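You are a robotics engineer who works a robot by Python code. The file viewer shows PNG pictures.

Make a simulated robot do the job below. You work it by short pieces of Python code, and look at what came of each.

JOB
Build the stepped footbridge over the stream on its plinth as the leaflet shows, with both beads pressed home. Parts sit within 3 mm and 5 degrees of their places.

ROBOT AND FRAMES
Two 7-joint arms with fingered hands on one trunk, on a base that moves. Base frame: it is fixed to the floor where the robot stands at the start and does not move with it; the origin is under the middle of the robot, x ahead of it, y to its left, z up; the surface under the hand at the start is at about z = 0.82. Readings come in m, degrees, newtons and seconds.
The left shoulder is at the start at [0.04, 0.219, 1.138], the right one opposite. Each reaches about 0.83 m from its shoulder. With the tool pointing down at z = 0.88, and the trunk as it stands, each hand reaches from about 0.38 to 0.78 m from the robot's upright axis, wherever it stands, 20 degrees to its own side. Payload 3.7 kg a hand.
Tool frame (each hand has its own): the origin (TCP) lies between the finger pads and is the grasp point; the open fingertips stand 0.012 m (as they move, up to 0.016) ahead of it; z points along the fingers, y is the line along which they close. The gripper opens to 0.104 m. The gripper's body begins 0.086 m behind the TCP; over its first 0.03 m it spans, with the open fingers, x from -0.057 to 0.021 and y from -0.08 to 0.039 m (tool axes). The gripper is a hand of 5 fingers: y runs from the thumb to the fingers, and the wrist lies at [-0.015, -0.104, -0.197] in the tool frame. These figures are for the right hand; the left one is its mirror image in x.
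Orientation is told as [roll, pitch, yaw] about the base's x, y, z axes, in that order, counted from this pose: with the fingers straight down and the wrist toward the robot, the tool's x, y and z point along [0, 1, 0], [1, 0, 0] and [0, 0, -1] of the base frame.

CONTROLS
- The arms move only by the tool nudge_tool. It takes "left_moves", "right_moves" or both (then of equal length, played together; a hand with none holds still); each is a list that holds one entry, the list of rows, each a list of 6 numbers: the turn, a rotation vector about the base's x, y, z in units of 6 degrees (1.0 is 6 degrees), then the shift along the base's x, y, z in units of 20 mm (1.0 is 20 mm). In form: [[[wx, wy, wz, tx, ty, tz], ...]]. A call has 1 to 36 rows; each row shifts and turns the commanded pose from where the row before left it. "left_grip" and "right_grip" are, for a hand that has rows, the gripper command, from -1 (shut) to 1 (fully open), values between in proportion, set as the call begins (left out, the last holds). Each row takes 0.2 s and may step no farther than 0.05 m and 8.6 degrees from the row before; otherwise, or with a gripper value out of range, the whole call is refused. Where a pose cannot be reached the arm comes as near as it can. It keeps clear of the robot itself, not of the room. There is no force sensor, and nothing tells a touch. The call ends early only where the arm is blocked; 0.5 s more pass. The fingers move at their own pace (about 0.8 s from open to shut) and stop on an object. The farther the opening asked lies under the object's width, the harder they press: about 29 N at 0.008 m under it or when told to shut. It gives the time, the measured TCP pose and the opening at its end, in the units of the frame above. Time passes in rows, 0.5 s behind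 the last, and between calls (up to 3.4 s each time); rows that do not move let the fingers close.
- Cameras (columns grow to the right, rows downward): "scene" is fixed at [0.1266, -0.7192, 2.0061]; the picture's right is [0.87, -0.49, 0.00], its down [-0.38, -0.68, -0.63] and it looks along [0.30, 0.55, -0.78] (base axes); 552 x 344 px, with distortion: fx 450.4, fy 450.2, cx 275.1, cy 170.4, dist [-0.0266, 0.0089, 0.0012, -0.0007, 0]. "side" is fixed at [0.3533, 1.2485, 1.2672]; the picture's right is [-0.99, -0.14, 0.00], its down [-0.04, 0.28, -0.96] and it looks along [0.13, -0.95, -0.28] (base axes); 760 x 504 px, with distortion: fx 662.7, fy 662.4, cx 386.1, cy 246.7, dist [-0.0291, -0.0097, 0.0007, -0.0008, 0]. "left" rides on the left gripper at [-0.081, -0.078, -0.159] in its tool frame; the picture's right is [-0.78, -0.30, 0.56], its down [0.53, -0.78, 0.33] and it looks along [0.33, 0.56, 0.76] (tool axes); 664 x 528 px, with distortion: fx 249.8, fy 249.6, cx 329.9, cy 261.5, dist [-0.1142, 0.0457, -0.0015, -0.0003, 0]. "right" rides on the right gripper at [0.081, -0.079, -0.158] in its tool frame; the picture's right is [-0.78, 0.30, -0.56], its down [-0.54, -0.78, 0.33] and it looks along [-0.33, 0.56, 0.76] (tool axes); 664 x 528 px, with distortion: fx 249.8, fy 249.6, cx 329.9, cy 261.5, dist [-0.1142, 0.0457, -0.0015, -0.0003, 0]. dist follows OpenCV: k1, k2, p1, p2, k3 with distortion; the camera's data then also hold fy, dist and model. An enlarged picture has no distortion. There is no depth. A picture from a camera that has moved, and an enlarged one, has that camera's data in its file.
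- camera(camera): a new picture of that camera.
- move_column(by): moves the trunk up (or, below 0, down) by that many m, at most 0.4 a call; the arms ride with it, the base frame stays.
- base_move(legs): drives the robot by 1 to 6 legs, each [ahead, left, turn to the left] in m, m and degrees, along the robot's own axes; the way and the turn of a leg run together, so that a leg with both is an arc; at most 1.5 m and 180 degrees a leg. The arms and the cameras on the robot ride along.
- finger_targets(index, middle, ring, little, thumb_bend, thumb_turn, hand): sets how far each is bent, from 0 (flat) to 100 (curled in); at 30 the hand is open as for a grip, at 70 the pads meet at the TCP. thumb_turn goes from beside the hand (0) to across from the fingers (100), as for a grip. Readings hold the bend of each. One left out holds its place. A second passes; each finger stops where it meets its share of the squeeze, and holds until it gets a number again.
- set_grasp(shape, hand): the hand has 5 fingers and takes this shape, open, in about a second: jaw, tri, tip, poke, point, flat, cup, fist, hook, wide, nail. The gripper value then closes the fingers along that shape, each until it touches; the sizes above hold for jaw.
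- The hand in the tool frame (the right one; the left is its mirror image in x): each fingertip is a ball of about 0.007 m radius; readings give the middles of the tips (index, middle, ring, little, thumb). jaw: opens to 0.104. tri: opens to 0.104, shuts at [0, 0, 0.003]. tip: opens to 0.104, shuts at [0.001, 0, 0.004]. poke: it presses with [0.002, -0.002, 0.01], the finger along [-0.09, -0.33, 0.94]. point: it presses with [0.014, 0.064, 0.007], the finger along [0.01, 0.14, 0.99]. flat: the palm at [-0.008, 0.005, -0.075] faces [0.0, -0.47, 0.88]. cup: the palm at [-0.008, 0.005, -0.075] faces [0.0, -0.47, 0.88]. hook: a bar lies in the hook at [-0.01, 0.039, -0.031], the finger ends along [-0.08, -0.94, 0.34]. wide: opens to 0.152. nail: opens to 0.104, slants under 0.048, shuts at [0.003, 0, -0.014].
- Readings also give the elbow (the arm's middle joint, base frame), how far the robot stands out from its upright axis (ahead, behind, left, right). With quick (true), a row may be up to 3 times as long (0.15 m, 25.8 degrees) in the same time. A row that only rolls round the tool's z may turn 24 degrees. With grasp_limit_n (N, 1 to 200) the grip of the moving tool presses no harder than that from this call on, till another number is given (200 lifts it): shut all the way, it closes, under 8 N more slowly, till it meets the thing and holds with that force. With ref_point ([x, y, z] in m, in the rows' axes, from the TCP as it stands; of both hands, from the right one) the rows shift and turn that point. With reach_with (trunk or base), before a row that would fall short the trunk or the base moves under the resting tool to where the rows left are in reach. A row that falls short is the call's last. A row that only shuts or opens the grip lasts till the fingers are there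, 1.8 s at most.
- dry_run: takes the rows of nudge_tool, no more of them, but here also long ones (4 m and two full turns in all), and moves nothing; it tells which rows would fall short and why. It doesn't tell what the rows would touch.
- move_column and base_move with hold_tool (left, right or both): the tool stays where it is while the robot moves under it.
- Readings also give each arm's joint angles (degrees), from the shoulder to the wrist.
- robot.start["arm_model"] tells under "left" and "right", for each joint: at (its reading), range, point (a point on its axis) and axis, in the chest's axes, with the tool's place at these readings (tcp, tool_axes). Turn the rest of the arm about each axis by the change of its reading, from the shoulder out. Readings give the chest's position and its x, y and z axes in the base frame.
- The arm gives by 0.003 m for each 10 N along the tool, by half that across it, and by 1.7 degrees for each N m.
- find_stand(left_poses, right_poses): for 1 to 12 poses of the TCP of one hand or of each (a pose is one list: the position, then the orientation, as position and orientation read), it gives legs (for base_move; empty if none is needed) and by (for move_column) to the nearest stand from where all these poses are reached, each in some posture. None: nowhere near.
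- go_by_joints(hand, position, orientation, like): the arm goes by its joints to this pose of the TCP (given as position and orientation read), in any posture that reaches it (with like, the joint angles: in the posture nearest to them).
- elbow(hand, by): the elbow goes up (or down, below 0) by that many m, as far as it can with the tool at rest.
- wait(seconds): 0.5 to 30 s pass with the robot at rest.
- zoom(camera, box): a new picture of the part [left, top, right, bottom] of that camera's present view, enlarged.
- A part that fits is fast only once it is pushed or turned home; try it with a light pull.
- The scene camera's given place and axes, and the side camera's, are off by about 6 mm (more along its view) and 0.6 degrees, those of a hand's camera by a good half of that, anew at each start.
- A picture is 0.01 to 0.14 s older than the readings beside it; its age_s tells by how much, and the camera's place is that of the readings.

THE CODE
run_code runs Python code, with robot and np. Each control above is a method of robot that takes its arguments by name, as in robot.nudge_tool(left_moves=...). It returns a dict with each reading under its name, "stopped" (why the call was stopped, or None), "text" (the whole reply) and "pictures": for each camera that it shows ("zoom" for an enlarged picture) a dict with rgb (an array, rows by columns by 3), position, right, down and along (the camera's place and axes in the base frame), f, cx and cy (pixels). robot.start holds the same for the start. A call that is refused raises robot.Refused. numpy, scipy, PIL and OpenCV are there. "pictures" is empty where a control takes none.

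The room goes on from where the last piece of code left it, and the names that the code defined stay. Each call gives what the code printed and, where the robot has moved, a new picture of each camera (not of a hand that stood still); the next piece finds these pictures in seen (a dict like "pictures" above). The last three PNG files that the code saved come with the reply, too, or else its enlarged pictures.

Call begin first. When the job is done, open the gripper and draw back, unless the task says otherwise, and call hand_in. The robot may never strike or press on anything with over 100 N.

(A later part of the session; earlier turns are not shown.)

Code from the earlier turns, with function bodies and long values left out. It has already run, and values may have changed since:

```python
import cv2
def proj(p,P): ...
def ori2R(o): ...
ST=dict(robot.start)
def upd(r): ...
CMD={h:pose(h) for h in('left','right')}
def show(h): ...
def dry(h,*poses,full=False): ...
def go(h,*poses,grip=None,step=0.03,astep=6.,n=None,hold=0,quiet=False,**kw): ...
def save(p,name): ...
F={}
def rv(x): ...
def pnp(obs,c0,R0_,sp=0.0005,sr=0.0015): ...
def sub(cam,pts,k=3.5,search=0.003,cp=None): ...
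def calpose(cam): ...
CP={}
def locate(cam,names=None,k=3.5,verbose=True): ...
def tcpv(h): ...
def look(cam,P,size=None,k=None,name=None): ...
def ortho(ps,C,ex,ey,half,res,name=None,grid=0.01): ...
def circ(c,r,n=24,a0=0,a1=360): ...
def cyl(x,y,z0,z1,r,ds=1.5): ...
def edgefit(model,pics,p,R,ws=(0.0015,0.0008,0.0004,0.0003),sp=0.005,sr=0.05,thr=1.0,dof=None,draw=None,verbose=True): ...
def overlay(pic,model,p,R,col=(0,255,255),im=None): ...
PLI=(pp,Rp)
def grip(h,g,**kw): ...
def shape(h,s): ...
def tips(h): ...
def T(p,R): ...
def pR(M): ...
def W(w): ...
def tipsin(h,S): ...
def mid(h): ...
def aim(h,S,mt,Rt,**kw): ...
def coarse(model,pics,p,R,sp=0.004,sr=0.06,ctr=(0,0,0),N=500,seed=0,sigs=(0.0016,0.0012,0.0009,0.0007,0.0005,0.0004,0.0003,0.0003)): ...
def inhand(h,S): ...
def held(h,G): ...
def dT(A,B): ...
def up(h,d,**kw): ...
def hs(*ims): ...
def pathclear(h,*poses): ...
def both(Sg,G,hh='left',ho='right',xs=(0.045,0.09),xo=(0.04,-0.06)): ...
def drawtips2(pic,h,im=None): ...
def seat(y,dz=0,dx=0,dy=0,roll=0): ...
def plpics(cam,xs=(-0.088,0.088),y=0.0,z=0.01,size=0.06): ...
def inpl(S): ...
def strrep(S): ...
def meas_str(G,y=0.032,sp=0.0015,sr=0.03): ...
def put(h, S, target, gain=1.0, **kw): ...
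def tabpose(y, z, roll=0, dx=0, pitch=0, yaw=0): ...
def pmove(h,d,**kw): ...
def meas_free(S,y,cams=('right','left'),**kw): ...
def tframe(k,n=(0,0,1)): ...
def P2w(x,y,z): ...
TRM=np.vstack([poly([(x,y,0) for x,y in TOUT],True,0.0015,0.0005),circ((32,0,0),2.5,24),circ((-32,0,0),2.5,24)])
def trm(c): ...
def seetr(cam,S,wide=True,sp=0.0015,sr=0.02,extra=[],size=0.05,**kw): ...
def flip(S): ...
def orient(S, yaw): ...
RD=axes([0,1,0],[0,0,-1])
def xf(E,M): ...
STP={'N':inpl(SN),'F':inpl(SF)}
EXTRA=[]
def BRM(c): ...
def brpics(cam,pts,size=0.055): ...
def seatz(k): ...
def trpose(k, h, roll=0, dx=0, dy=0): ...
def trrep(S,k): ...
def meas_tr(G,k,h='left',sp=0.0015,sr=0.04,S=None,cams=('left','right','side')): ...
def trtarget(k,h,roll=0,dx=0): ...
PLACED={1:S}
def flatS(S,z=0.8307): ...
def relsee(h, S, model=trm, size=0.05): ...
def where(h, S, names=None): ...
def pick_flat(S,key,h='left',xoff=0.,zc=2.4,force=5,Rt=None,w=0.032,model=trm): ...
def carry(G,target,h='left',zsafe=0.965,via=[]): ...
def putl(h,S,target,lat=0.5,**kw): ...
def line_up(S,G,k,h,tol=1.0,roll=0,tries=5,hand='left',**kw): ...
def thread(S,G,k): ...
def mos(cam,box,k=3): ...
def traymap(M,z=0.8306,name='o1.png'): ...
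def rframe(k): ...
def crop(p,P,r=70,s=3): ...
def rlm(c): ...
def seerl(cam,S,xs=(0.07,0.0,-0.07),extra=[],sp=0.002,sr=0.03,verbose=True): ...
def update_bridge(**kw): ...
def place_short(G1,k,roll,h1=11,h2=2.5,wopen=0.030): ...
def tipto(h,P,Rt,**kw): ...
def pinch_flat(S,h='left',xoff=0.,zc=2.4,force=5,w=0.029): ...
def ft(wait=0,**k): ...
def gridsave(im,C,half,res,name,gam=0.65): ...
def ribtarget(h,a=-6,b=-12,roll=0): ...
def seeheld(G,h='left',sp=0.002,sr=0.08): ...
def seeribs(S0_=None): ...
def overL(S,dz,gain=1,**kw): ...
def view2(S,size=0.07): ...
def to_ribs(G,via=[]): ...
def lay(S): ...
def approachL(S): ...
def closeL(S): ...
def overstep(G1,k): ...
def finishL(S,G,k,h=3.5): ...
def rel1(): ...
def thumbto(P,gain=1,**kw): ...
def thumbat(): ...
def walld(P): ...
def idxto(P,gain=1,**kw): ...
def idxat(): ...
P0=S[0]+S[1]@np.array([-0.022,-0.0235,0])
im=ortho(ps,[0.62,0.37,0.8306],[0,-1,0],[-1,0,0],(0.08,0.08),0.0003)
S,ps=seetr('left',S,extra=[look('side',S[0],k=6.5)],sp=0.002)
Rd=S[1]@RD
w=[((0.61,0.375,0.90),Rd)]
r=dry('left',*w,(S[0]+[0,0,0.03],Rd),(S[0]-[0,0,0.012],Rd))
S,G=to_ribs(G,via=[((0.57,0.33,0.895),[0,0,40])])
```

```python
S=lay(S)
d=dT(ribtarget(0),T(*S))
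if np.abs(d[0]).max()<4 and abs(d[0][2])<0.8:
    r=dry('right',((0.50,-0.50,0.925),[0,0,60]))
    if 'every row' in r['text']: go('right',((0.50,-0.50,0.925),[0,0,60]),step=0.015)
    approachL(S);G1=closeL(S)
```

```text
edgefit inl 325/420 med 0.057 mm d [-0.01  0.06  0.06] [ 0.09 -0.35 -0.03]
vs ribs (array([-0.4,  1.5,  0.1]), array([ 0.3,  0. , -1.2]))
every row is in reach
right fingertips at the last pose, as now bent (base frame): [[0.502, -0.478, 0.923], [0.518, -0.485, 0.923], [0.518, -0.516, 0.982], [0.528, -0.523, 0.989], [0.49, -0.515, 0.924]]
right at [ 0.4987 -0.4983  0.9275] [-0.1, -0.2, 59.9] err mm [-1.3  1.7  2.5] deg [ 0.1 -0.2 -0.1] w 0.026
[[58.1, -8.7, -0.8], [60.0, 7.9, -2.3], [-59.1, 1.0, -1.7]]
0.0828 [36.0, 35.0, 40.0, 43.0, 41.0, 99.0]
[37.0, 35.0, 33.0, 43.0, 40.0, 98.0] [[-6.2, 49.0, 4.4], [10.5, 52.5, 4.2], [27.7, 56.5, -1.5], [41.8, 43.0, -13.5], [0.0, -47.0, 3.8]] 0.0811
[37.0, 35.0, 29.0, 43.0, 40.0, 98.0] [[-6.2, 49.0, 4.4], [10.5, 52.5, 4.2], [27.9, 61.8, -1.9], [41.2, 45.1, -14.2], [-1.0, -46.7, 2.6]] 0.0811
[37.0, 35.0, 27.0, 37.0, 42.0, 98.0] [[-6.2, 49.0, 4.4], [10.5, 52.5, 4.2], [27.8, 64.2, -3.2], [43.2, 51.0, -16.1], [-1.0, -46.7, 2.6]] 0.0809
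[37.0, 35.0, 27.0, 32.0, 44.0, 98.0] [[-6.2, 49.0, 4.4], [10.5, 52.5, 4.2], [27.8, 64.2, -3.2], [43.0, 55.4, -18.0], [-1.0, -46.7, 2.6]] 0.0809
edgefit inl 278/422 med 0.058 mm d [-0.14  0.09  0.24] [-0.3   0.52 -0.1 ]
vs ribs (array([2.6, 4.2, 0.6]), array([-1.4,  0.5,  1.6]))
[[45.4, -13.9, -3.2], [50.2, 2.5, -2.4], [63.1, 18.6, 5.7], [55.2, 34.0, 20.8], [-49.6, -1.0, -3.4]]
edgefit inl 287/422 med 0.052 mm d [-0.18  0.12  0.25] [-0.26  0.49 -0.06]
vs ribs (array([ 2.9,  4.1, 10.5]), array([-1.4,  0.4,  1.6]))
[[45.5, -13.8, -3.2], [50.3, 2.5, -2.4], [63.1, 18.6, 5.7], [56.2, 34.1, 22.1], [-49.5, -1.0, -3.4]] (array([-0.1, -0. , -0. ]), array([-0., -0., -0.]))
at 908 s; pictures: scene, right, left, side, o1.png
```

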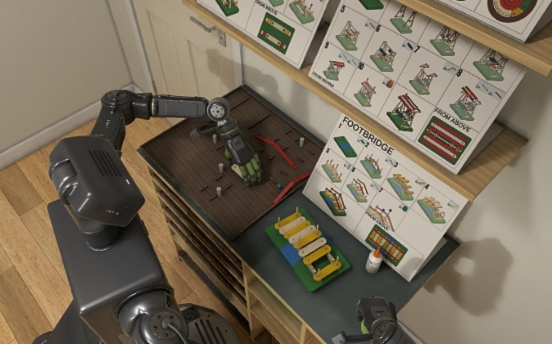

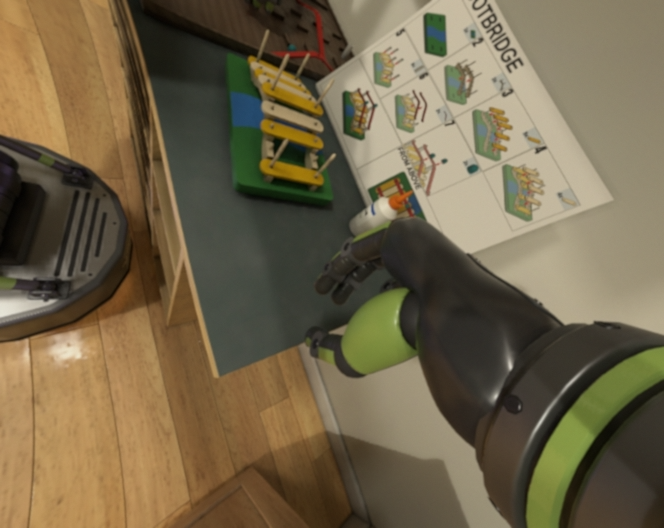

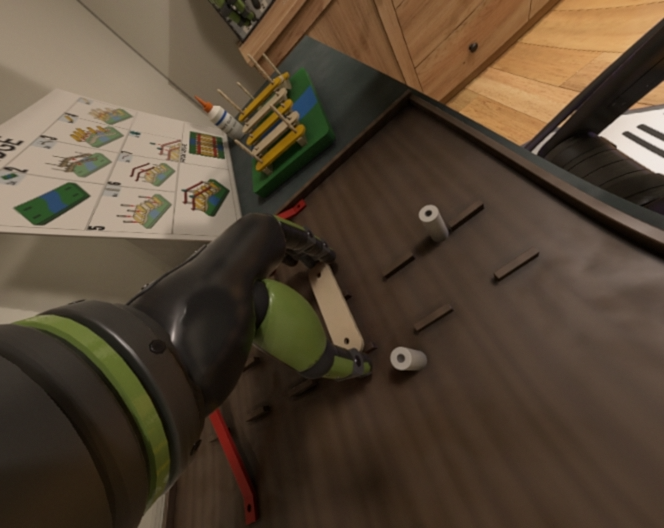

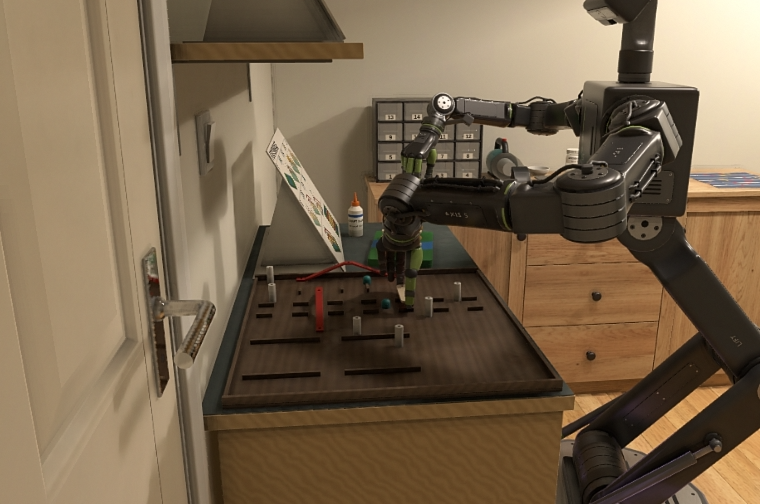

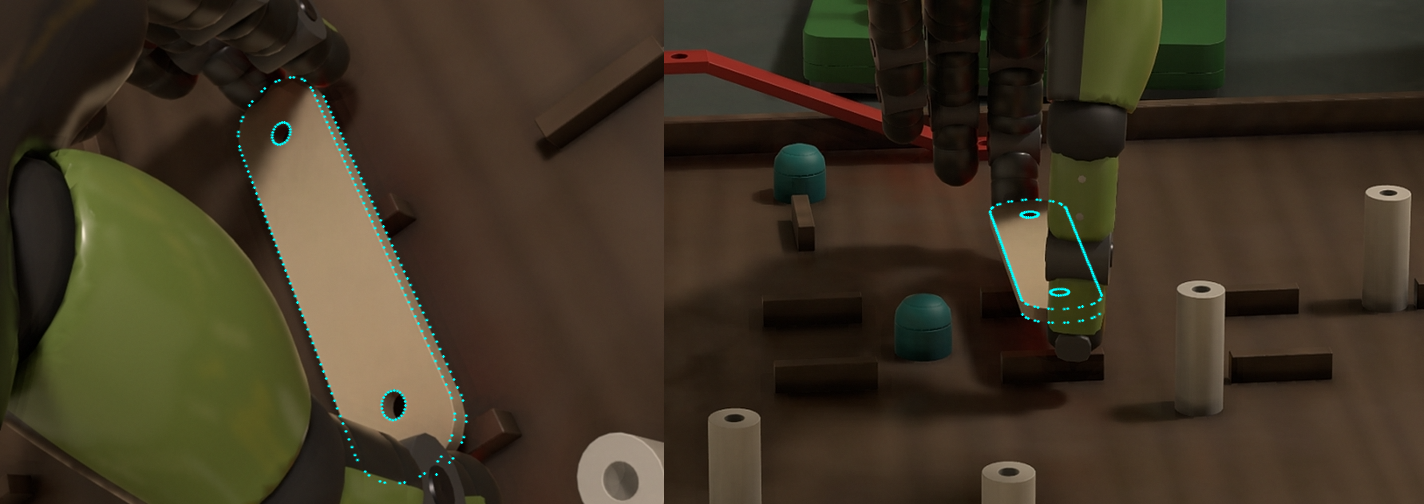

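```python
S,G=overstep(G1,8)
print(tipsin('left',pR(trtarget(8,0))).tolist());show('left')
```

```text
left clear shelf 0.122 leaflet 0.147 lowest z 0.883
left at [ 0.5184 -0.2921  0.9474] [2.1, -1.5, -0.7] err mm [-1.9 -3.2 -0.3] deg [ 0.3 -0.2  0. ] w 0.0809
plinth vs map (array([-0.4,  0.3, -0. ]), array([-0.,  0.,  0.]))
tabs [-87.84 -31.29  -9.4 ] [ 88.16 -31.76  -9.4 ] rot [-0.    0.   -0.15]
tabs [-87.77  32.61  -9.4 ] [88.23 32.53 -9.4 ] rot [-0.    0.   -0.03]
edgefit inl 321/704 med 0.130 mm d [ 0.21  0.04 -0.01] [-0.36 -0.08 -0.04]
holes vs pegs N [ 1.82 -0.89 81.41] F [ 2.36 -1.14 81.47] tilt [ 1.1  0.  -0.5]
(array([0.5, 0.4, 1.1]), array([ 1.3, -0.1, -0.2]))
edgefit inl 448/702 med 0.088 mm d [ 0.08  0.09 -0.01] [ 0.61 -0.05 -0.06]
holes vs pegs N [-1.04 -1.07 28.06] F [-1.05 -1.33 27.9 ] tilt [-1.  -0.1  0. ]
[[-44.6, 12.3, 23.4], [-49.4, -4.0, 24.5], [-62.2, -20.0, 33.0], [-55.2, -35.1, 49.7], [50.4, -0.1, 23.9]]
left pos [ 0.5197 -0.2888  0.893 ] ori [3.0, -1.1, -0.2] w 0.0809 elbow [0.3791, 0.0117, 1.109] J [84.5, -7.1, -93.6, 80.8, 46.8, -88.1, 89.1]
at 917 s; pictures: scene, left, side, o1.png
```

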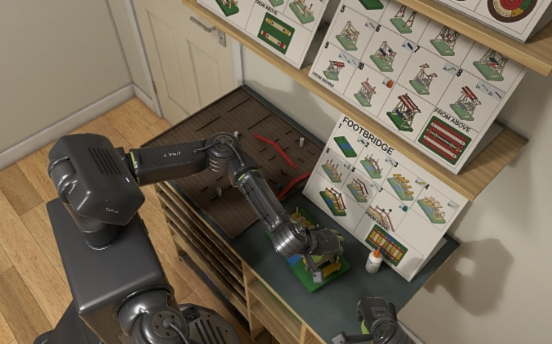

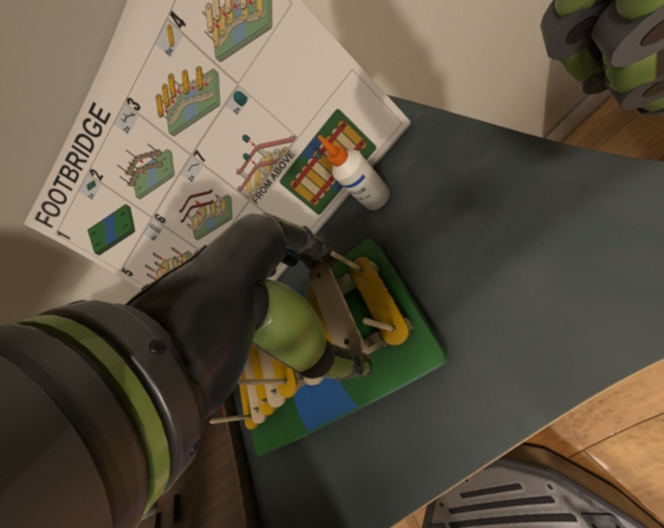

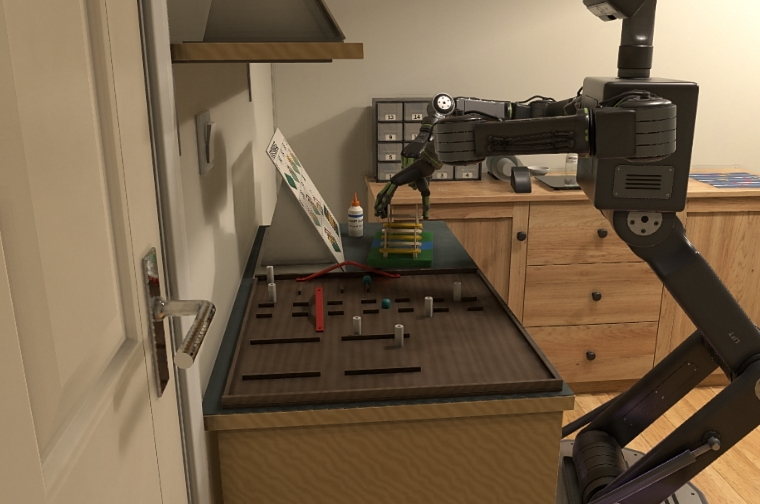

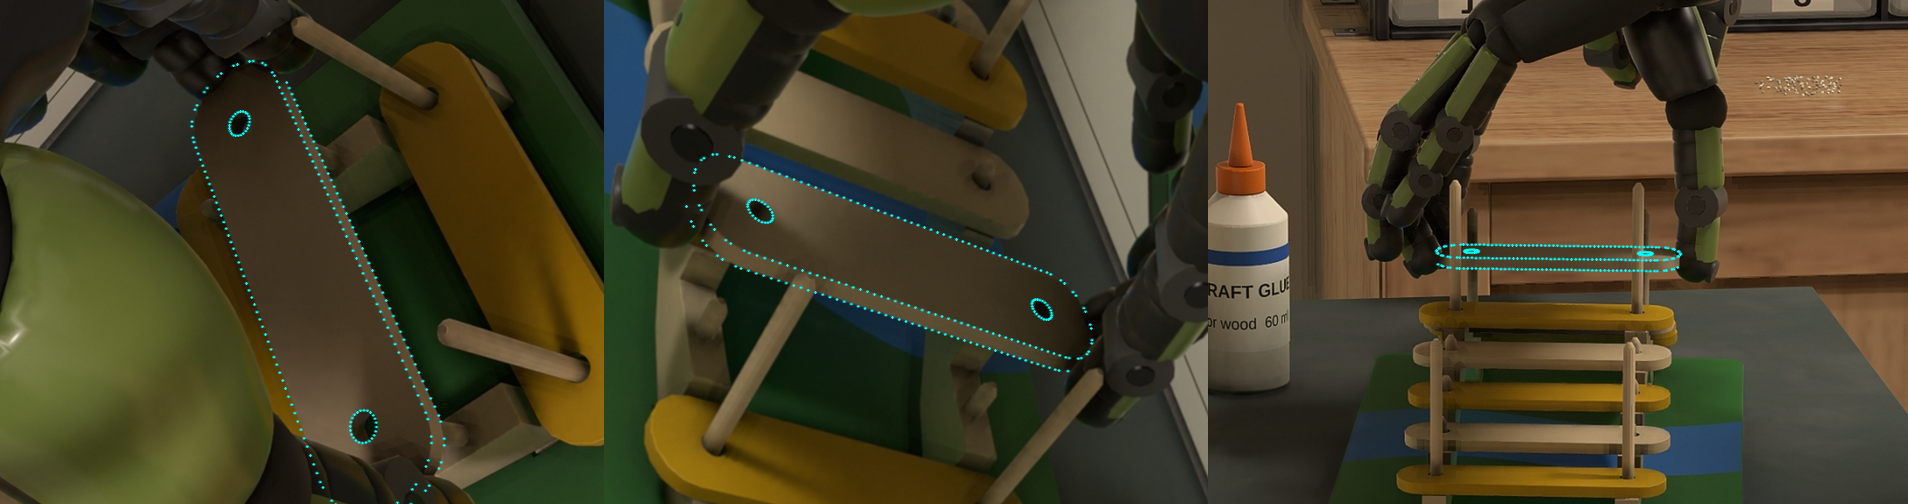

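```python
S,G,o,ok=line_up(S,G,8,14,tol=0.9)
if ok: S,G,o,ok=line_up(S,G,8,9.9,tol=0.9)
if ok: S,G2,ok=finishL(S,G,8)
print(ok)
```

```text
edgefit inl 416/702 med 0.088 mm d [ 0.04  0.07 -0.03] [ 0.33 -0.19 -0.18]
holes vs pegs N [-0.99 -0.68 15.04] F [-0.86 -0.94 14.98] tilt [-0.3 -0.1 -0.1]
edgefit inl 423/702 med 0.093 mm d [ 0.06  0.01 -0.01] [ 0.18 -0.23 -0.22]
holes vs pegs N [-0.09 -0.45 13.39] F [ 0.05 -0.7  13.41] tilt [ 0.3  0.  -0.1]
edgefit inl 491/702 med 0.084 mm d [ 0.   -0.07  0.07] [ 0.13 -0.11 -0.19]
holes vs pegs N [-0.21  1.29 10.94] F [-0.34  1.04 11.05] tilt [-0.2  0.1  0.1]
edgefit inl 388/702 med 0.079 mm d [ 0.04  0.03 -0.05] [-0.71 -0.15 -0.06]
holes vs pegs N [ 0.8   0.02 10.21] F [ 0.61 -0.24  9.8 ] tilt [ 0.4 -0.4  0.2]
edgefit inl 331/702 med 0.105 mm d [ 0.25  0.22 -0.3 ] [ 0.96 -0.31 -0.39]
holes vs pegs N [-0.43  0.68  3.18] F [-0.38  0.43  3.18] tilt [-0.6 -0.  -0.1]
(array([ 0.2, -0.1,  0.4]), array([-0.6,  0.2, -0.5]))
jaw [33.0, 30.0, 30.0, 32.0, 30.0, 97.0]
edgefit inl 435/702 med 0.082 mm d [ 0.1   0.1  -0.15] [-0.15  0.03  0.06]
holes vs pegs N [-0.68  0.19 -0.26] F [-0.14 -0.06 -0.33] tilt [-0.5 -0.1 -0.5]
True
at 924 s; pictures: scene, left, side, o1.png
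```

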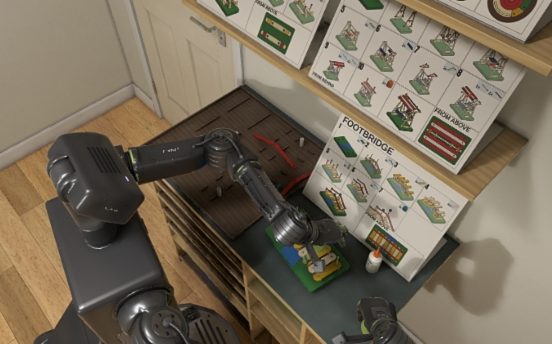

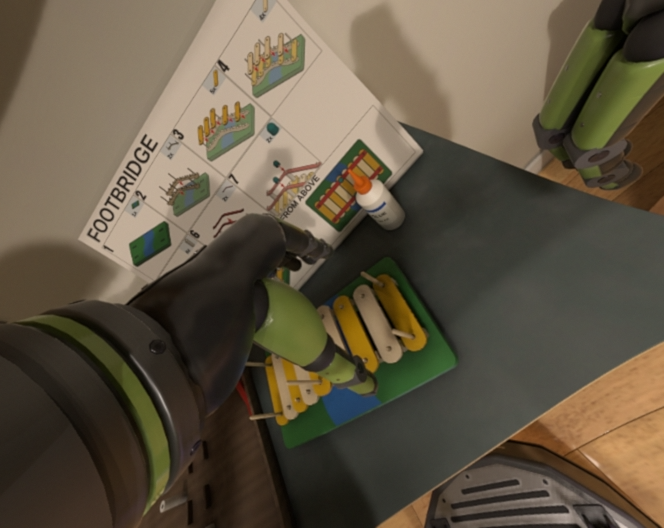

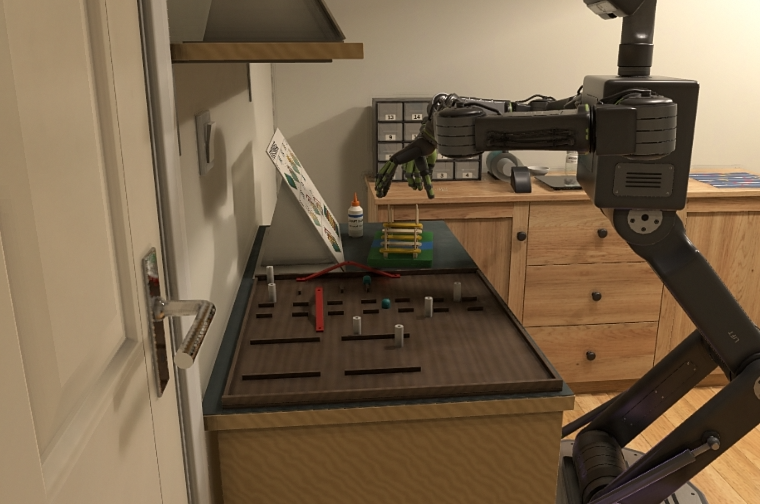

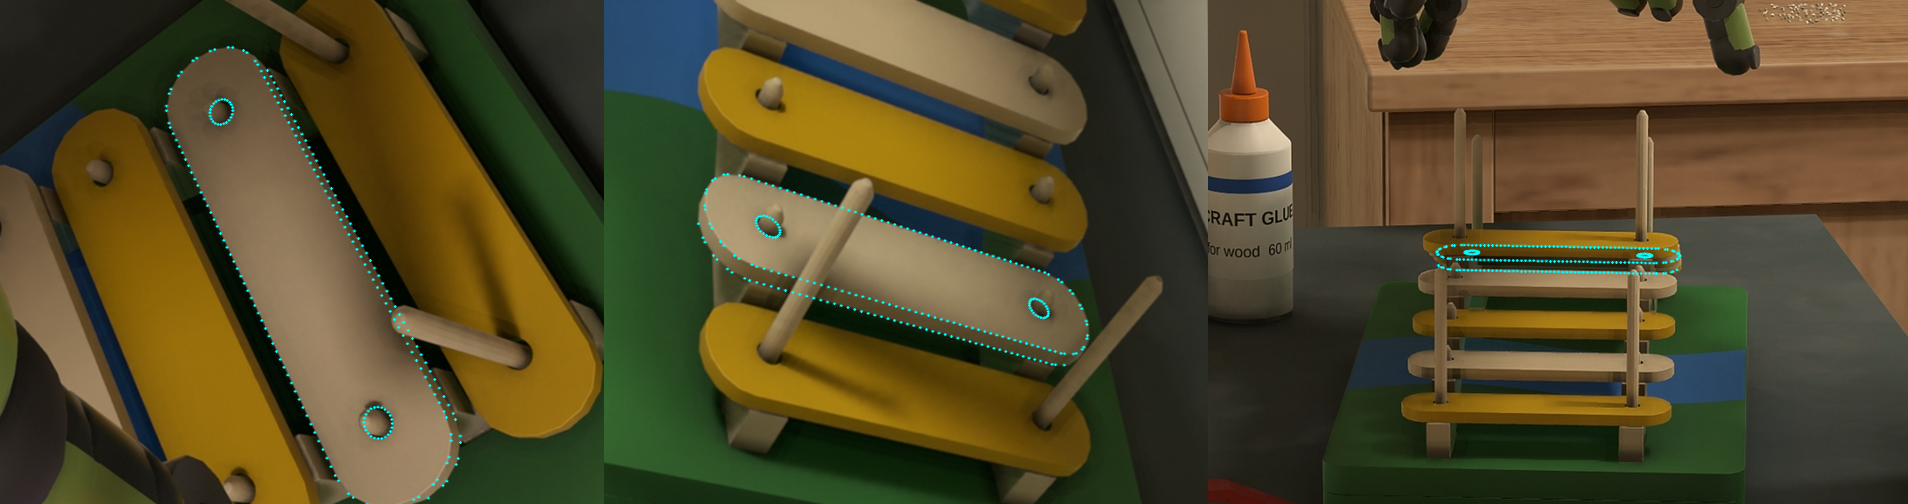

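```python
EXTRA.append((TRM,inpl(S)));PLACED[8]=S
up('left',0.03,quiet=True)
shape('left','tip');grip('left',W(0.026),grasp_limit_n=12)
_SL=np.vstack([circ((0,0,0),6.5,28),circ((0,0,0),2.55,12),cyl(0,0,-33,-0.9,6.5,1.5)]);_SB=circ((0,0,-34),6.5,28)
def slm(c):
    v=c[:2]/np.linalg.norm(c[:2]);return np.vstack([_SL,_SB[_SB[:,:2]@v>0.0012]])
def slctr(S): return S[0]-0.017*S[1][:,2]
def fit_sl(S,ps,sp=0.0012,sr=0.05,verbose=True):
    if sp: S=coarse(slm,ps,*S,sp=sp,sr=sr,ctr=(0,0,-0.008),N=300,sigs=(0.0012,0.0009,0.0007,0.0005,0.0004,0.0003))
    p,R=edgefit(slm,ps,*S,ws=(0.0008,0.0004,0.0003),dof=(1,1,1,1,1,0),verbose=verbose)
    z=R[:,2];ax=np.cross([0,0,1],z);return p,rv(ax/max(np.linalg.norm(ax),1e-9)*np.arccos(np.clip(z[2],-1,1)))
def yawR(y,pitch=0,roll=0): return rv([0,0,np.radians(y)])@ori2R([roll,pitch,0])
def slwhere(S):
    c0,Ra=calpose('left');o=sub('left',{n:F[n] for n in F if np.linalg.norm(F[n]-c0)<0.36},3.0)
    if len(o)>=3:
        c,R,e=pnp(list(o.values()),c0,Ra,sp=0.001);CP['left']=(c,R,ST['time']);return S
    print('few holes');CP.pop('left',None);ps=[look('left',slctr(S),0.03)]
    Sx=coarse(slm,ps,*S,sp=0.0015,sr=0.002,N=200,sigs=(0.0012,0.0008,0.0005,0.0003))
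    return edgefit(slm,ps,*Sx,ws=(0.0006,0.0004,0.0003),sr=0.001,verbose=False)[0],S[1]
def vsl(S,cams=('left','side')):
    ps=[look(c,slctr(S),k=6.5) if c=='side' else look(c,slctr(S),0.035) for c in cams];return ps
def shsl(S,ps): save(hs(*[overlay(q,slm,*S)[:504,(q['rgb'].shape[1]-560)//2:][:,:560] for q in ps]),'o1.png')
def down_sl(key,Rt,zg=-7.5):
    S=(F[key].copy(),np.eye(3));CP.pop('left',None)
    aim('left',S,[0,0,35],Rt,quiet=True,step=0.02)
    X=slwhere(S);aim('left',X,[0,0,11],Rt,step=0.008,quiet=True)
    X=slwhere(S);aim('left',X,[0,0,zg+3],Rt,step=0.005,quiet=True)
    X=slwhere(S);aim('left',X,[0,0,zg],Rt,gain=0.8,step=0.004,quiet=True)
    for i in range(3):
        X=slwhere(S);p,R=tcpv('left');d=R.T@(X[0]+[0,0,zg/1000]-p)-mid('left');print('sleeve from tips',(d*1000).round(1),(tips('left')[[0,4]]*1000).round(1).tolist())
        if abs(d[0])<0.0008 and abs(d[1])<0.0012 and abs(d[2])<0.002: break
        aim('left',X,[0,0,zg],Rt,gain=0.6,quiet=True)
    shsl(X,vsl(X));return X
Rt=yawR(-70)
w=[((0.47,0.0,0.99),yawR(-35)),(F['S2']+[0,0,0.07],Rt)];dry('left',*w);go('left',*w)
X=down_sl('S2',Rt)
```

```text
every row is in reach
left fingertips at the last pose, as now bent (base frame): [[0.427, 0.155, 0.928], [0.43, 0.176, 0.979], [0.444, 0.185, 0.988], [0.455, 0.19, 0.994], [0.416, 0.186, 0.929]]
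left at [0.4235 0.1684 0.9306] [0.4, 0.2, -70.1] err mm [-2.5 -3.9 -0. ] deg [ 0.3 -0.3 -0.1] w 0.0243
sleeve from tips [-0.2  0.4  1. ] [[0.5, 19.8, 4.1], [-0.2, -21.3, 2.2]]
at 936 s; pictures: scene, left, side, o1.png
```

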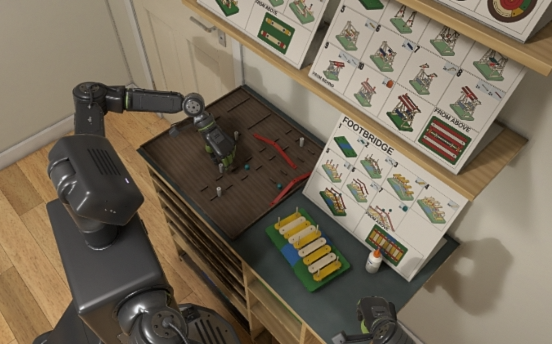

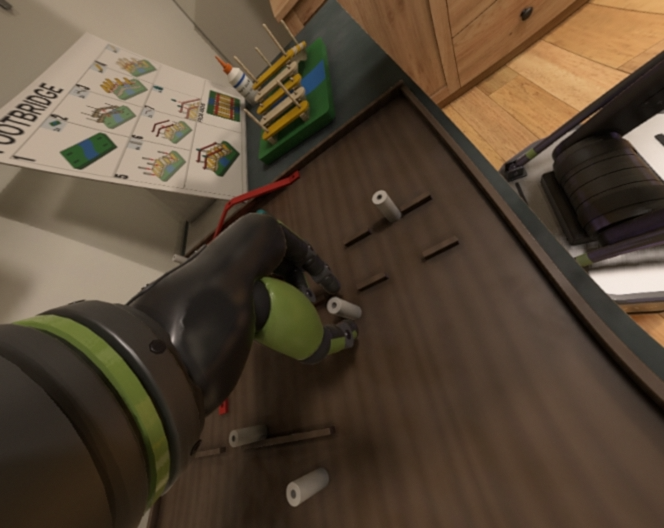

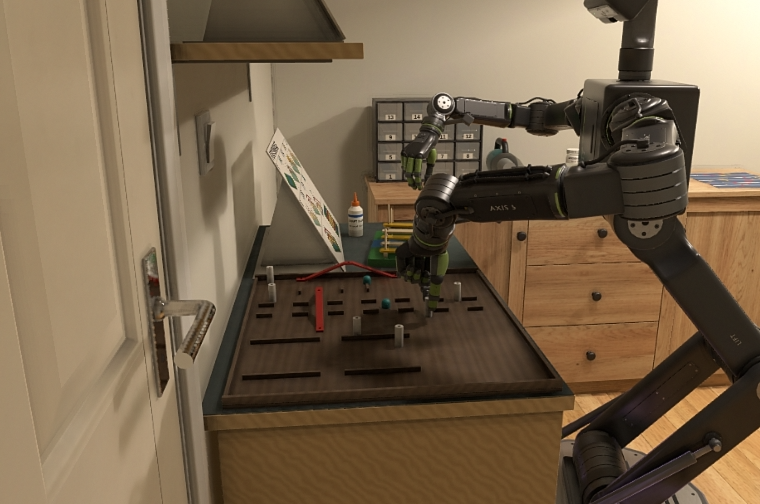

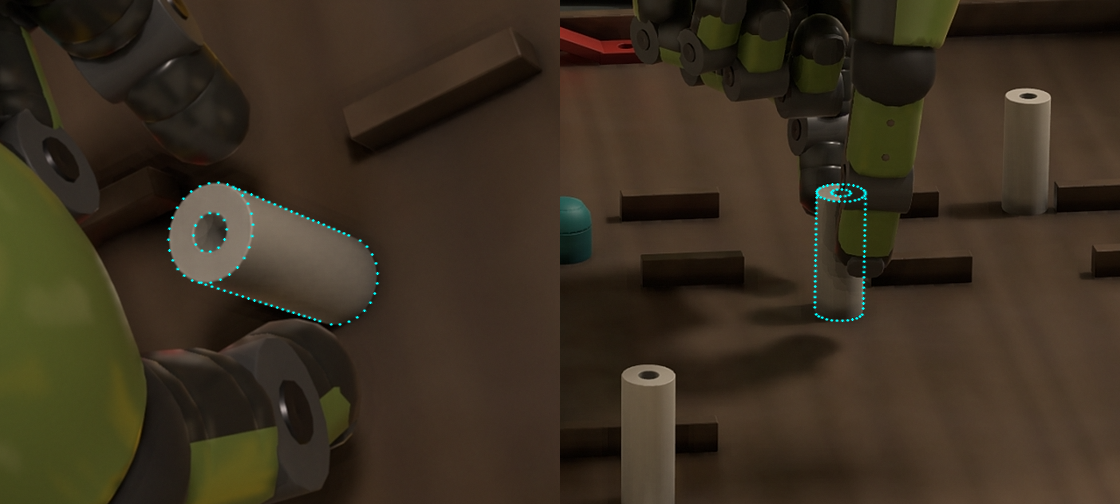

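```python
def tilt(S): return np.degrees(S[1][:2,2]).round(1)
def close_sl(key,X):
    G0=inhand('left',X);F.pop(key,None)
    grip('left',-1,grasp_limit_n=5);upd(robot.wait(seconds=1.5));print('closed',ST['left_gripper_width'])
    up('left',0.016,step=0.008,quiet=True);upd(robot.wait(seconds=1.5))
    S=held('left',G0);slwhere(S) ;S=held('left',G0);ps=vsl(S);S=fit_sl(S,ps,sp=0.002,sr=0.1);shsl(S,ps);G=inhand('left',S)
    print('lifted',ST['left_gripper_width'],tipsin('left',S)[[0,4]].tolist(),S[0],'tilt',tilt(S));return G
G=close_sl('S2',X)
```

```text
closed 0.0
edgefit inl 49/192 med 0.153 mm d [ 0.39 -0.26 -0.28] [2.66 0.51 0.  ]
lifted 0.0 [[1.7, -3.3, -7.1], [-1.0, 7.3, -8.4]] [0.4239 0.1697 0.8768] tilt [ -5.3 -16.7]
at 942 s; pictures: scene, left, side, o1.png
```

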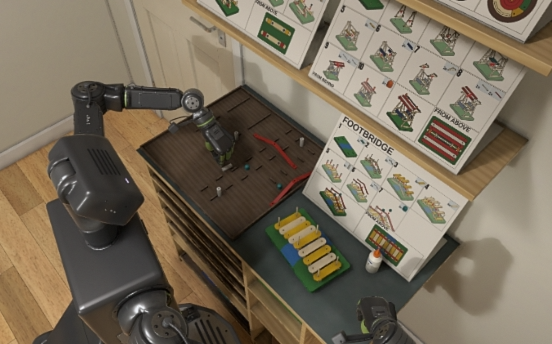

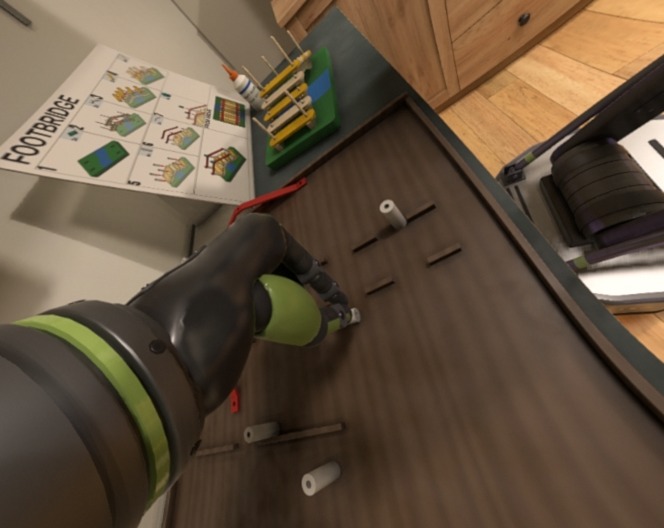

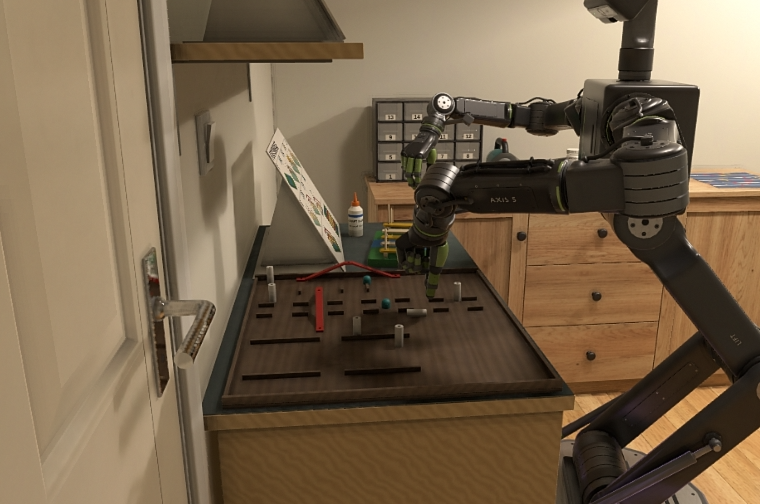

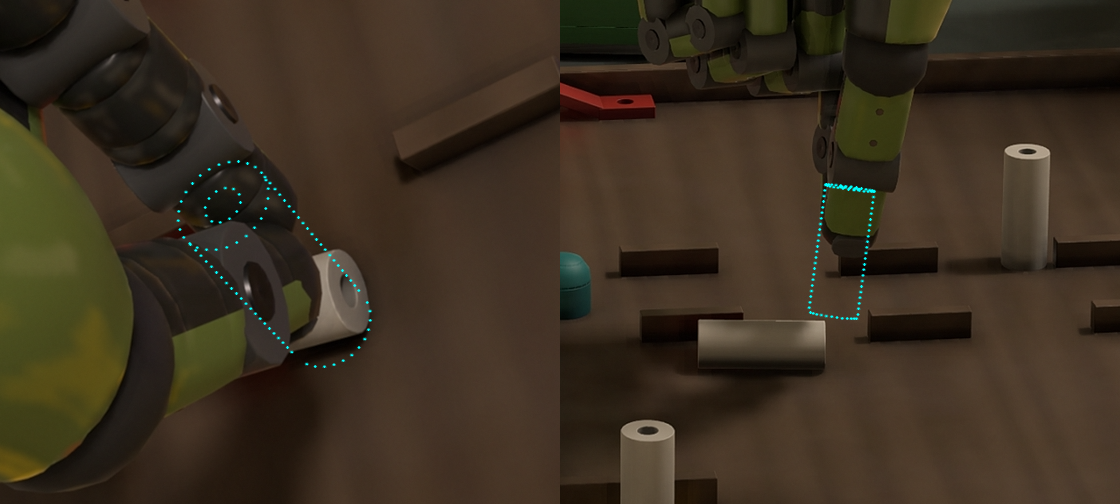

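```python
up('left',0.06,step=0.015,quiet=True)
shape('left','tri');grip('left',W(0.024),grasp_limit_n=12);upd(robot.wait(seconds=1))
for w_ in (0.024,0.019,0.014,0.009):
    grip('left',W(w_),grasp_limit_n=5);upd(robot.wait(seconds=1));print(w_,ST['left_gripper_width'],(tips('left')[[0,1,4]]*1000).round(1).tolist())
grip('left',W(0.024));upd(robot.wait(seconds=1));print(ST['left_gripper_width'],(tips('left')[[0,1,4]]*1000).round(1).tolist())
locate('left');ps=[look('left',np.array([0.45,0.18,0.83]),0.08)]
im=ortho(ps,[0.45,0.18,0.8331],[0,-1,0],[-1,0,0],(0.07,0.07),0.0003);gridsave(im,[0.45,0.18],(0.07,0.07),0.0003,'o1.png')
```

```text
0.024 0.0212 [[-7.7, 19.5, 3.8], [9.1, 18.9, 4.0], [1.0, -19.8, 3.2]]
0.019 0.0185 [[-8.0, 16.5, 3.5], [8.6, 16.3, 4.3], [0.5, -17.2, 3.1]]
0.014 0.0138 [[-8.3, 14.4, 3.7], [8.9, 14.0, 4.4], [0.2, -14.9, 3.5]]
0.009 0.0106 [[-7.6, 12.0, 3.9], [8.6, 12.3, 3.9], [0.3, -11.3, 2.6]]
0.0242 [[-7.2, 18.8, 4.3], [9.2, 19.8, 3.4], [0.6, -19.5, 2.4]]
locate left 5 shift [ 0.87 -0.46 -0.53] maxres 0.08
at 955 s; pictures: scene, left, side, o1.png
```

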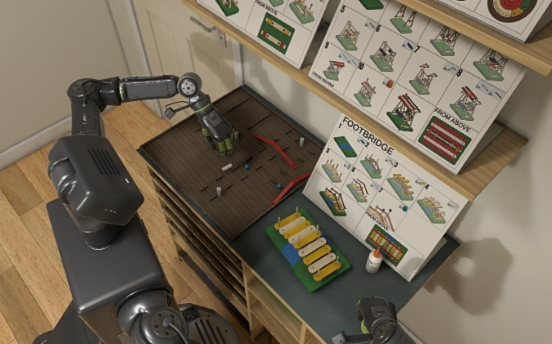

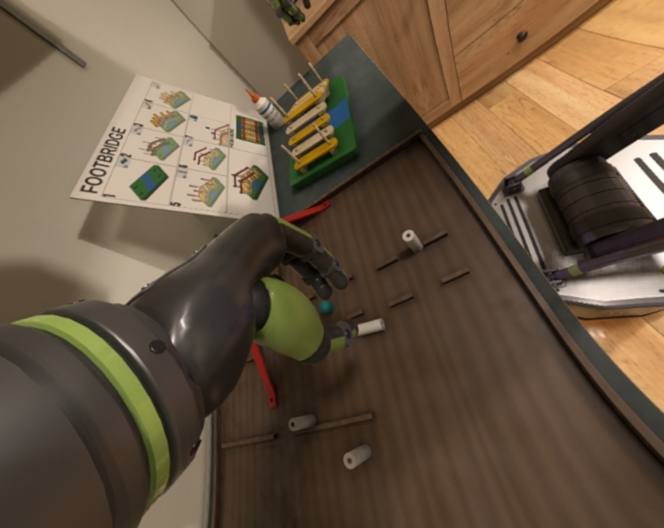

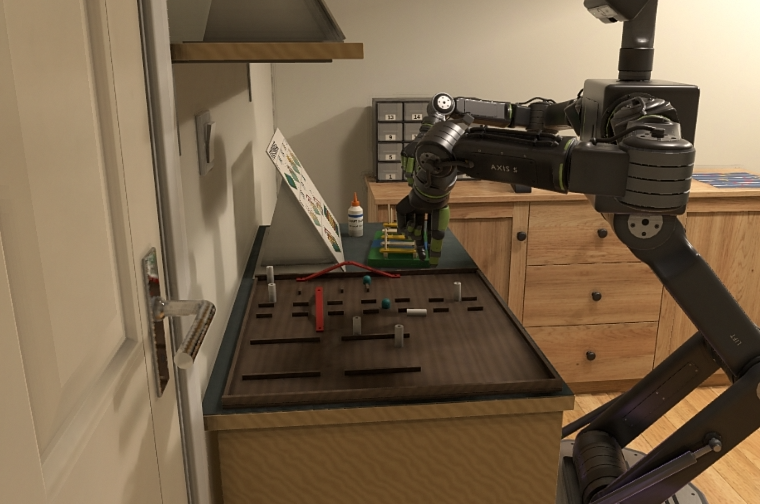

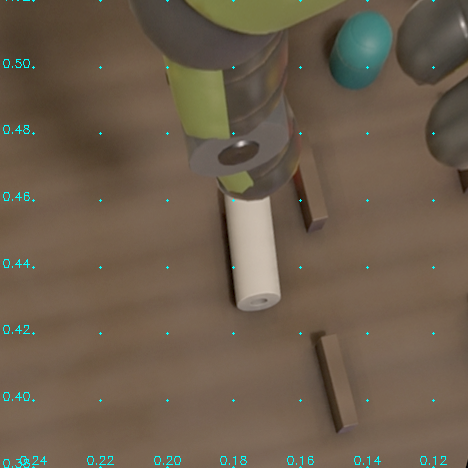

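```python
def down_sl(key,Rt,zg=-12,yo=1.5):
    S=(F[key].copy(),np.eye(3));CP.pop('left',None);off=-yo*Rt[:,1]*[1,1,0]
    aim('left',S,off+[0,0,35],Rt,quiet=True,step=0.02)
    X=slwhere(S);aim('left',X,off+[0,0,11],Rt,step=0.008,quiet=True)
    X=slwhere(S);aim('left',X,off+[0,0,zg+3],Rt,step=0.005,quiet=True)
    X=slwhere(S);aim('left',X,off+[0,0,zg],Rt,gain=0.8,step=0.004,quiet=True)
    for i in range(3):
        X=slwhere(S);p,R=tcpv('left');d=R.T@(X[0]+(off+[0,0,zg])/1000-p)-mid('left');print('sleeve from tips',(d*1000).round(1),(tips('left')[[0,1,4]]*1000).round(1).tolist())
        if abs(d[0])<0.0009 and abs(d[1])<0.001 and abs(d[2])<0.002: break
        aim('left',X,off+[0,0,zg],Rt,gain=0.6,quiet=True)
    shsl(X,vsl(X));return X
def tipsl(S):
    p,R=tcpv('left');a=(p+tips('left')[[0,1,4]]@R.T-S[0]);z=a@S[1][:,2];r=a-np.outer(z,S[1][:,2]);return np.c_[r@R[:,0],r@R[:,1],z].round(4)*1000
Rt=yawR(-70);X=down_sl('S3',Rt);F3=F.pop('S3')
S=X;ims=[]
for w_ in (0.016,0.011,0.006):
    grip('left',W(w_),grasp_limit_n=5);upd(robot.wait(seconds=1));slwhere(S);ps=vsl(S);S=fit_sl(S,ps,verbose=False)
    print(w_,ST['left_gripper_width'],tipsl(S).round(1).tolist(),tilt(S),((S[0]-X[0])*1000).round(1));ims.append(overlay(ps[0],slm,*S)[:,60:-60])
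    if np.abs(tilt(S)).max()>9: break
save(hs(*ims),'o1.png')
```

```text
few holes
few holes
few holes
sleeve from tips [-0.1  0.1  1. ] [[-7.2, 18.8, 4.3], [9.2, 19.8, 3.4], [0.6, -19.5, 2.4]]
few holes
0.016 0.0143 [[-8.9, 13.8, -12.6], [8.6, 14.4, -13.3], [-0.2, -17.5, -11.1]] [-0.7  0.3] [-0.4  1.   0.5]
few holes
0.011 0.0097 [[-7.7, 9.1, -11.9], [9.3, 9.0, -12.0], [-0.4, -12.9, -10.0]] [ 0.5 -0.3] [-0.9  0.2 -0. ]
few holes
0.006 0.0074 [[-8.7, 8.0, -11.4], [9.6, 8.7, -12.0], [-1.0, -12.2, -12.3]] [ 1.5 -0.9] [-0.9 -0.2  0.3]
at 966 s; pictures: scene, left, side, o1.png
```

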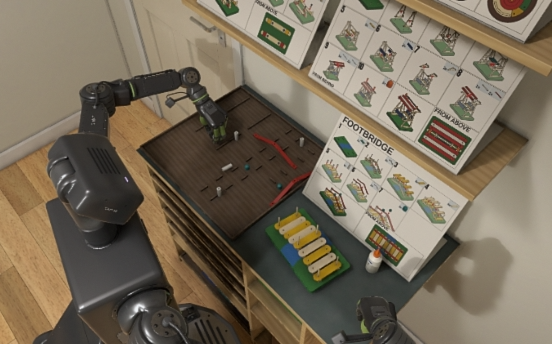

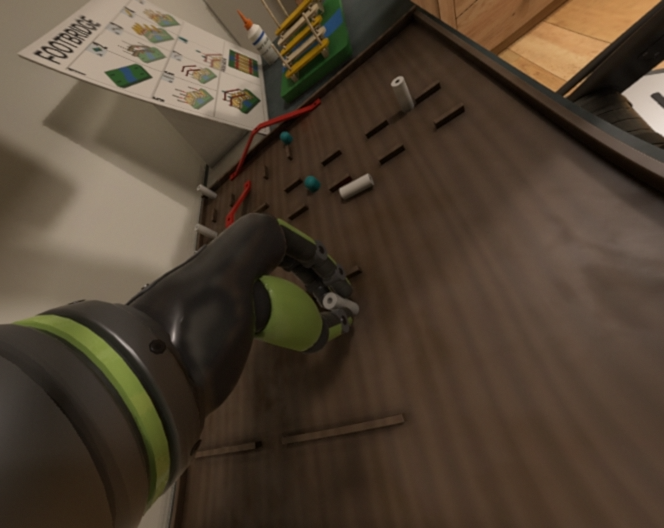

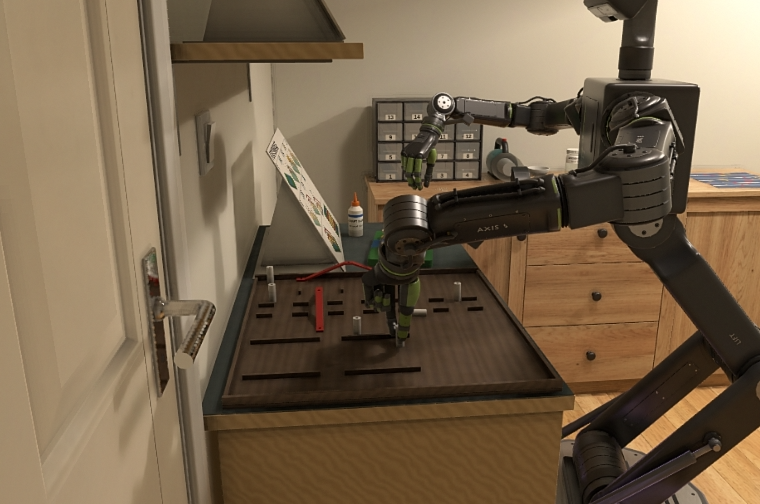

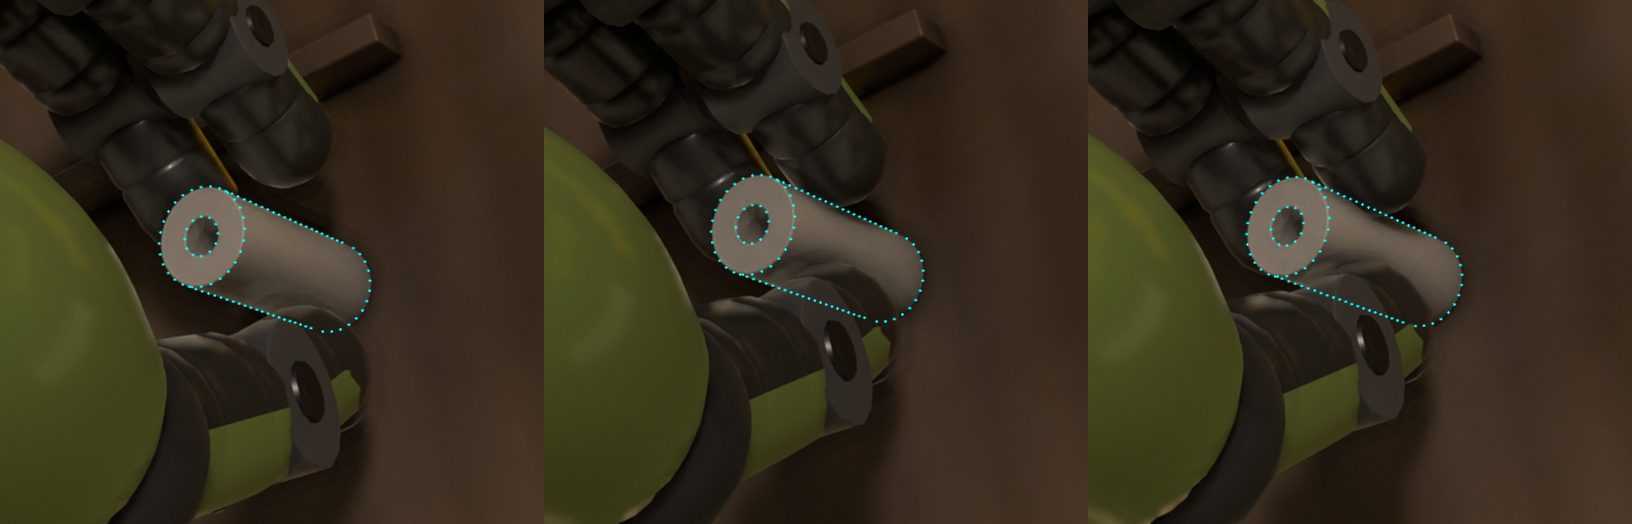

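```python
def lift_sl(S):
    G0=inhand('left',S)
    up('left',0.016,step=0.008,quiet=True);upd(robot.wait(seconds=1.5))
    S=held('left',G0);slwhere(S);S=held('left',G0);ps=vsl(S);S=fit_sl(S,ps,sp=0.002,sr=0.08);shsl(S,ps);G=inhand('left',S)
    print('lifted',ST['left_gripper_width'],tipsl(S).round(1).tolist(),S[0],'tilt',tilt(S))
    if ST['left_gripper_width']<0.004: raise RuntimeError('lost')
    return G
def postpt(k,nm,h): return (T(*PLI)@STP[nm]@np.array([(k-5)*0.024,0,(seatz(k)-44+h)/1000,1]))[:3]
def slbot(S): return S[0]-0.034*S[1][:,2]
def slmove(S,B,lat=1,tg=1,yaw=0):
    z=S[1][:,2];ax=np.cross(z,[0,0,1]);dR=rv([0,0,np.radians(yaw)])@rv(tg*ax/max(np.linalg.norm(ax),1e-9)*np.arccos(np.clip(z[2],-1,1)))
    b=slbot(S);B=np.r_[b[:2]+lat*(B[:2]-b[:2]),B[2]];Rn=dR@S[1];return T(B+0.034*Rn[:,2],Rn)
def meas_sl(G,k,nm,S=None,sp=0.0012,sr=0.04,cams=('left','right','side')):
    x=(k-5)*24;y=32 if nm=='F' else -32;S=S or held('left',G);ps=[]
    for c in cams:
        if c=='side': ps.append(look(c,slbot(S),k=6.5))
        else:
            brpics(c,[(x*0.85,0,seatz(k)),(-x/3+(50 if k==5 else 0),-25,25)]);ps.append(look(c,slctr(S)-[0,0,0.006],0.036))
    S=fit_sl(S,ps,sp=sp,sr=sr);b=slbot(S);hb=(b[2]-postpt(k,nm,0)[2])*1000;o=np.r_[(PLI[1].T@(b-postpt(k,nm,min(hb,49))))[:2]*1000,hb]
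    print('bottom vs post',o.round(2),'tilt',tilt(S))
    ims=[]
    for q in ps:
        im=overlay(q,slm,*S);u=proj(q,postpt(k,nm,49));cv2.circle(im,(int(u[0]),int(u[1])),3,(255,0,255),-1);ims.append(im[:504,(im.shape[1]-560)//2:][:,:560])
    save(hs(*ims),'o1.png');return S,inhand('left',S),o
def carry_sl(G,k,nm,yaw=None):
    up('left',0.04,step=0.015,quiet=True);S=held('left',G)
    dy=0 if yaw is None else yaw-np.degrees(np.arctan2(CMD['left'][1][1,1],CMD['left'][1][0,1]))
    carry(G,slmove(S,postpt(k,nm,49+22),yaw=dy),zsafe=0.995);update_bridge()
    return meas_sl(G,k,nm,sp=0.002,sr=0.06)
G=lift_sl(S)
S,G,o=carry_sl(G,9,'F',-70)
```

```text
few holes
edgefit inl 108/192 med 0.036 mm d [ 0.44 -0.21 -0.69] [-0.16  0.51  0.  ]
lifted 0.0068 [[-9.5, 8.1, -9.3], [9.1, 8.1, -10.6], [0.3, -12.1, -9.9]] [0.4604 0.2987 0.8727] tilt [-2.1 -2.9]
left clear shelf 0.063 leaflet 0.136 lowest z 0.892
left at [ 0.5515 -0.3064  0.955 ] [-2.9, -2.1, -69.7] err mm [-4.5 -2.6  2. ] deg [ 0.1 -0.4  0.2] w 0.006
plinth vs map (array([-0.4,  0.1, -0. ]), array([-0.,  0.,  0.]))
tabs [-87.74 -31.34  -9.4 ] [ 88.26 -31.74  -9.4 ] rot [-0.    0.   -0.13]
tabs [-87.38  32.41  -9.4 ] [88.62 32.14 -9.4 ] rot [-0.    0.   -0.09]
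edgefit inl 121/289 med 0.089 mm d [-0.09 -0.03  0.06] [-0.03 -0.05  0.  ]
bottom vs post [ 1.92 -2.96 74.58] tilt [ 2.5 -0.8]
at 977 s; pictures: scene, left, side, o1.png
```

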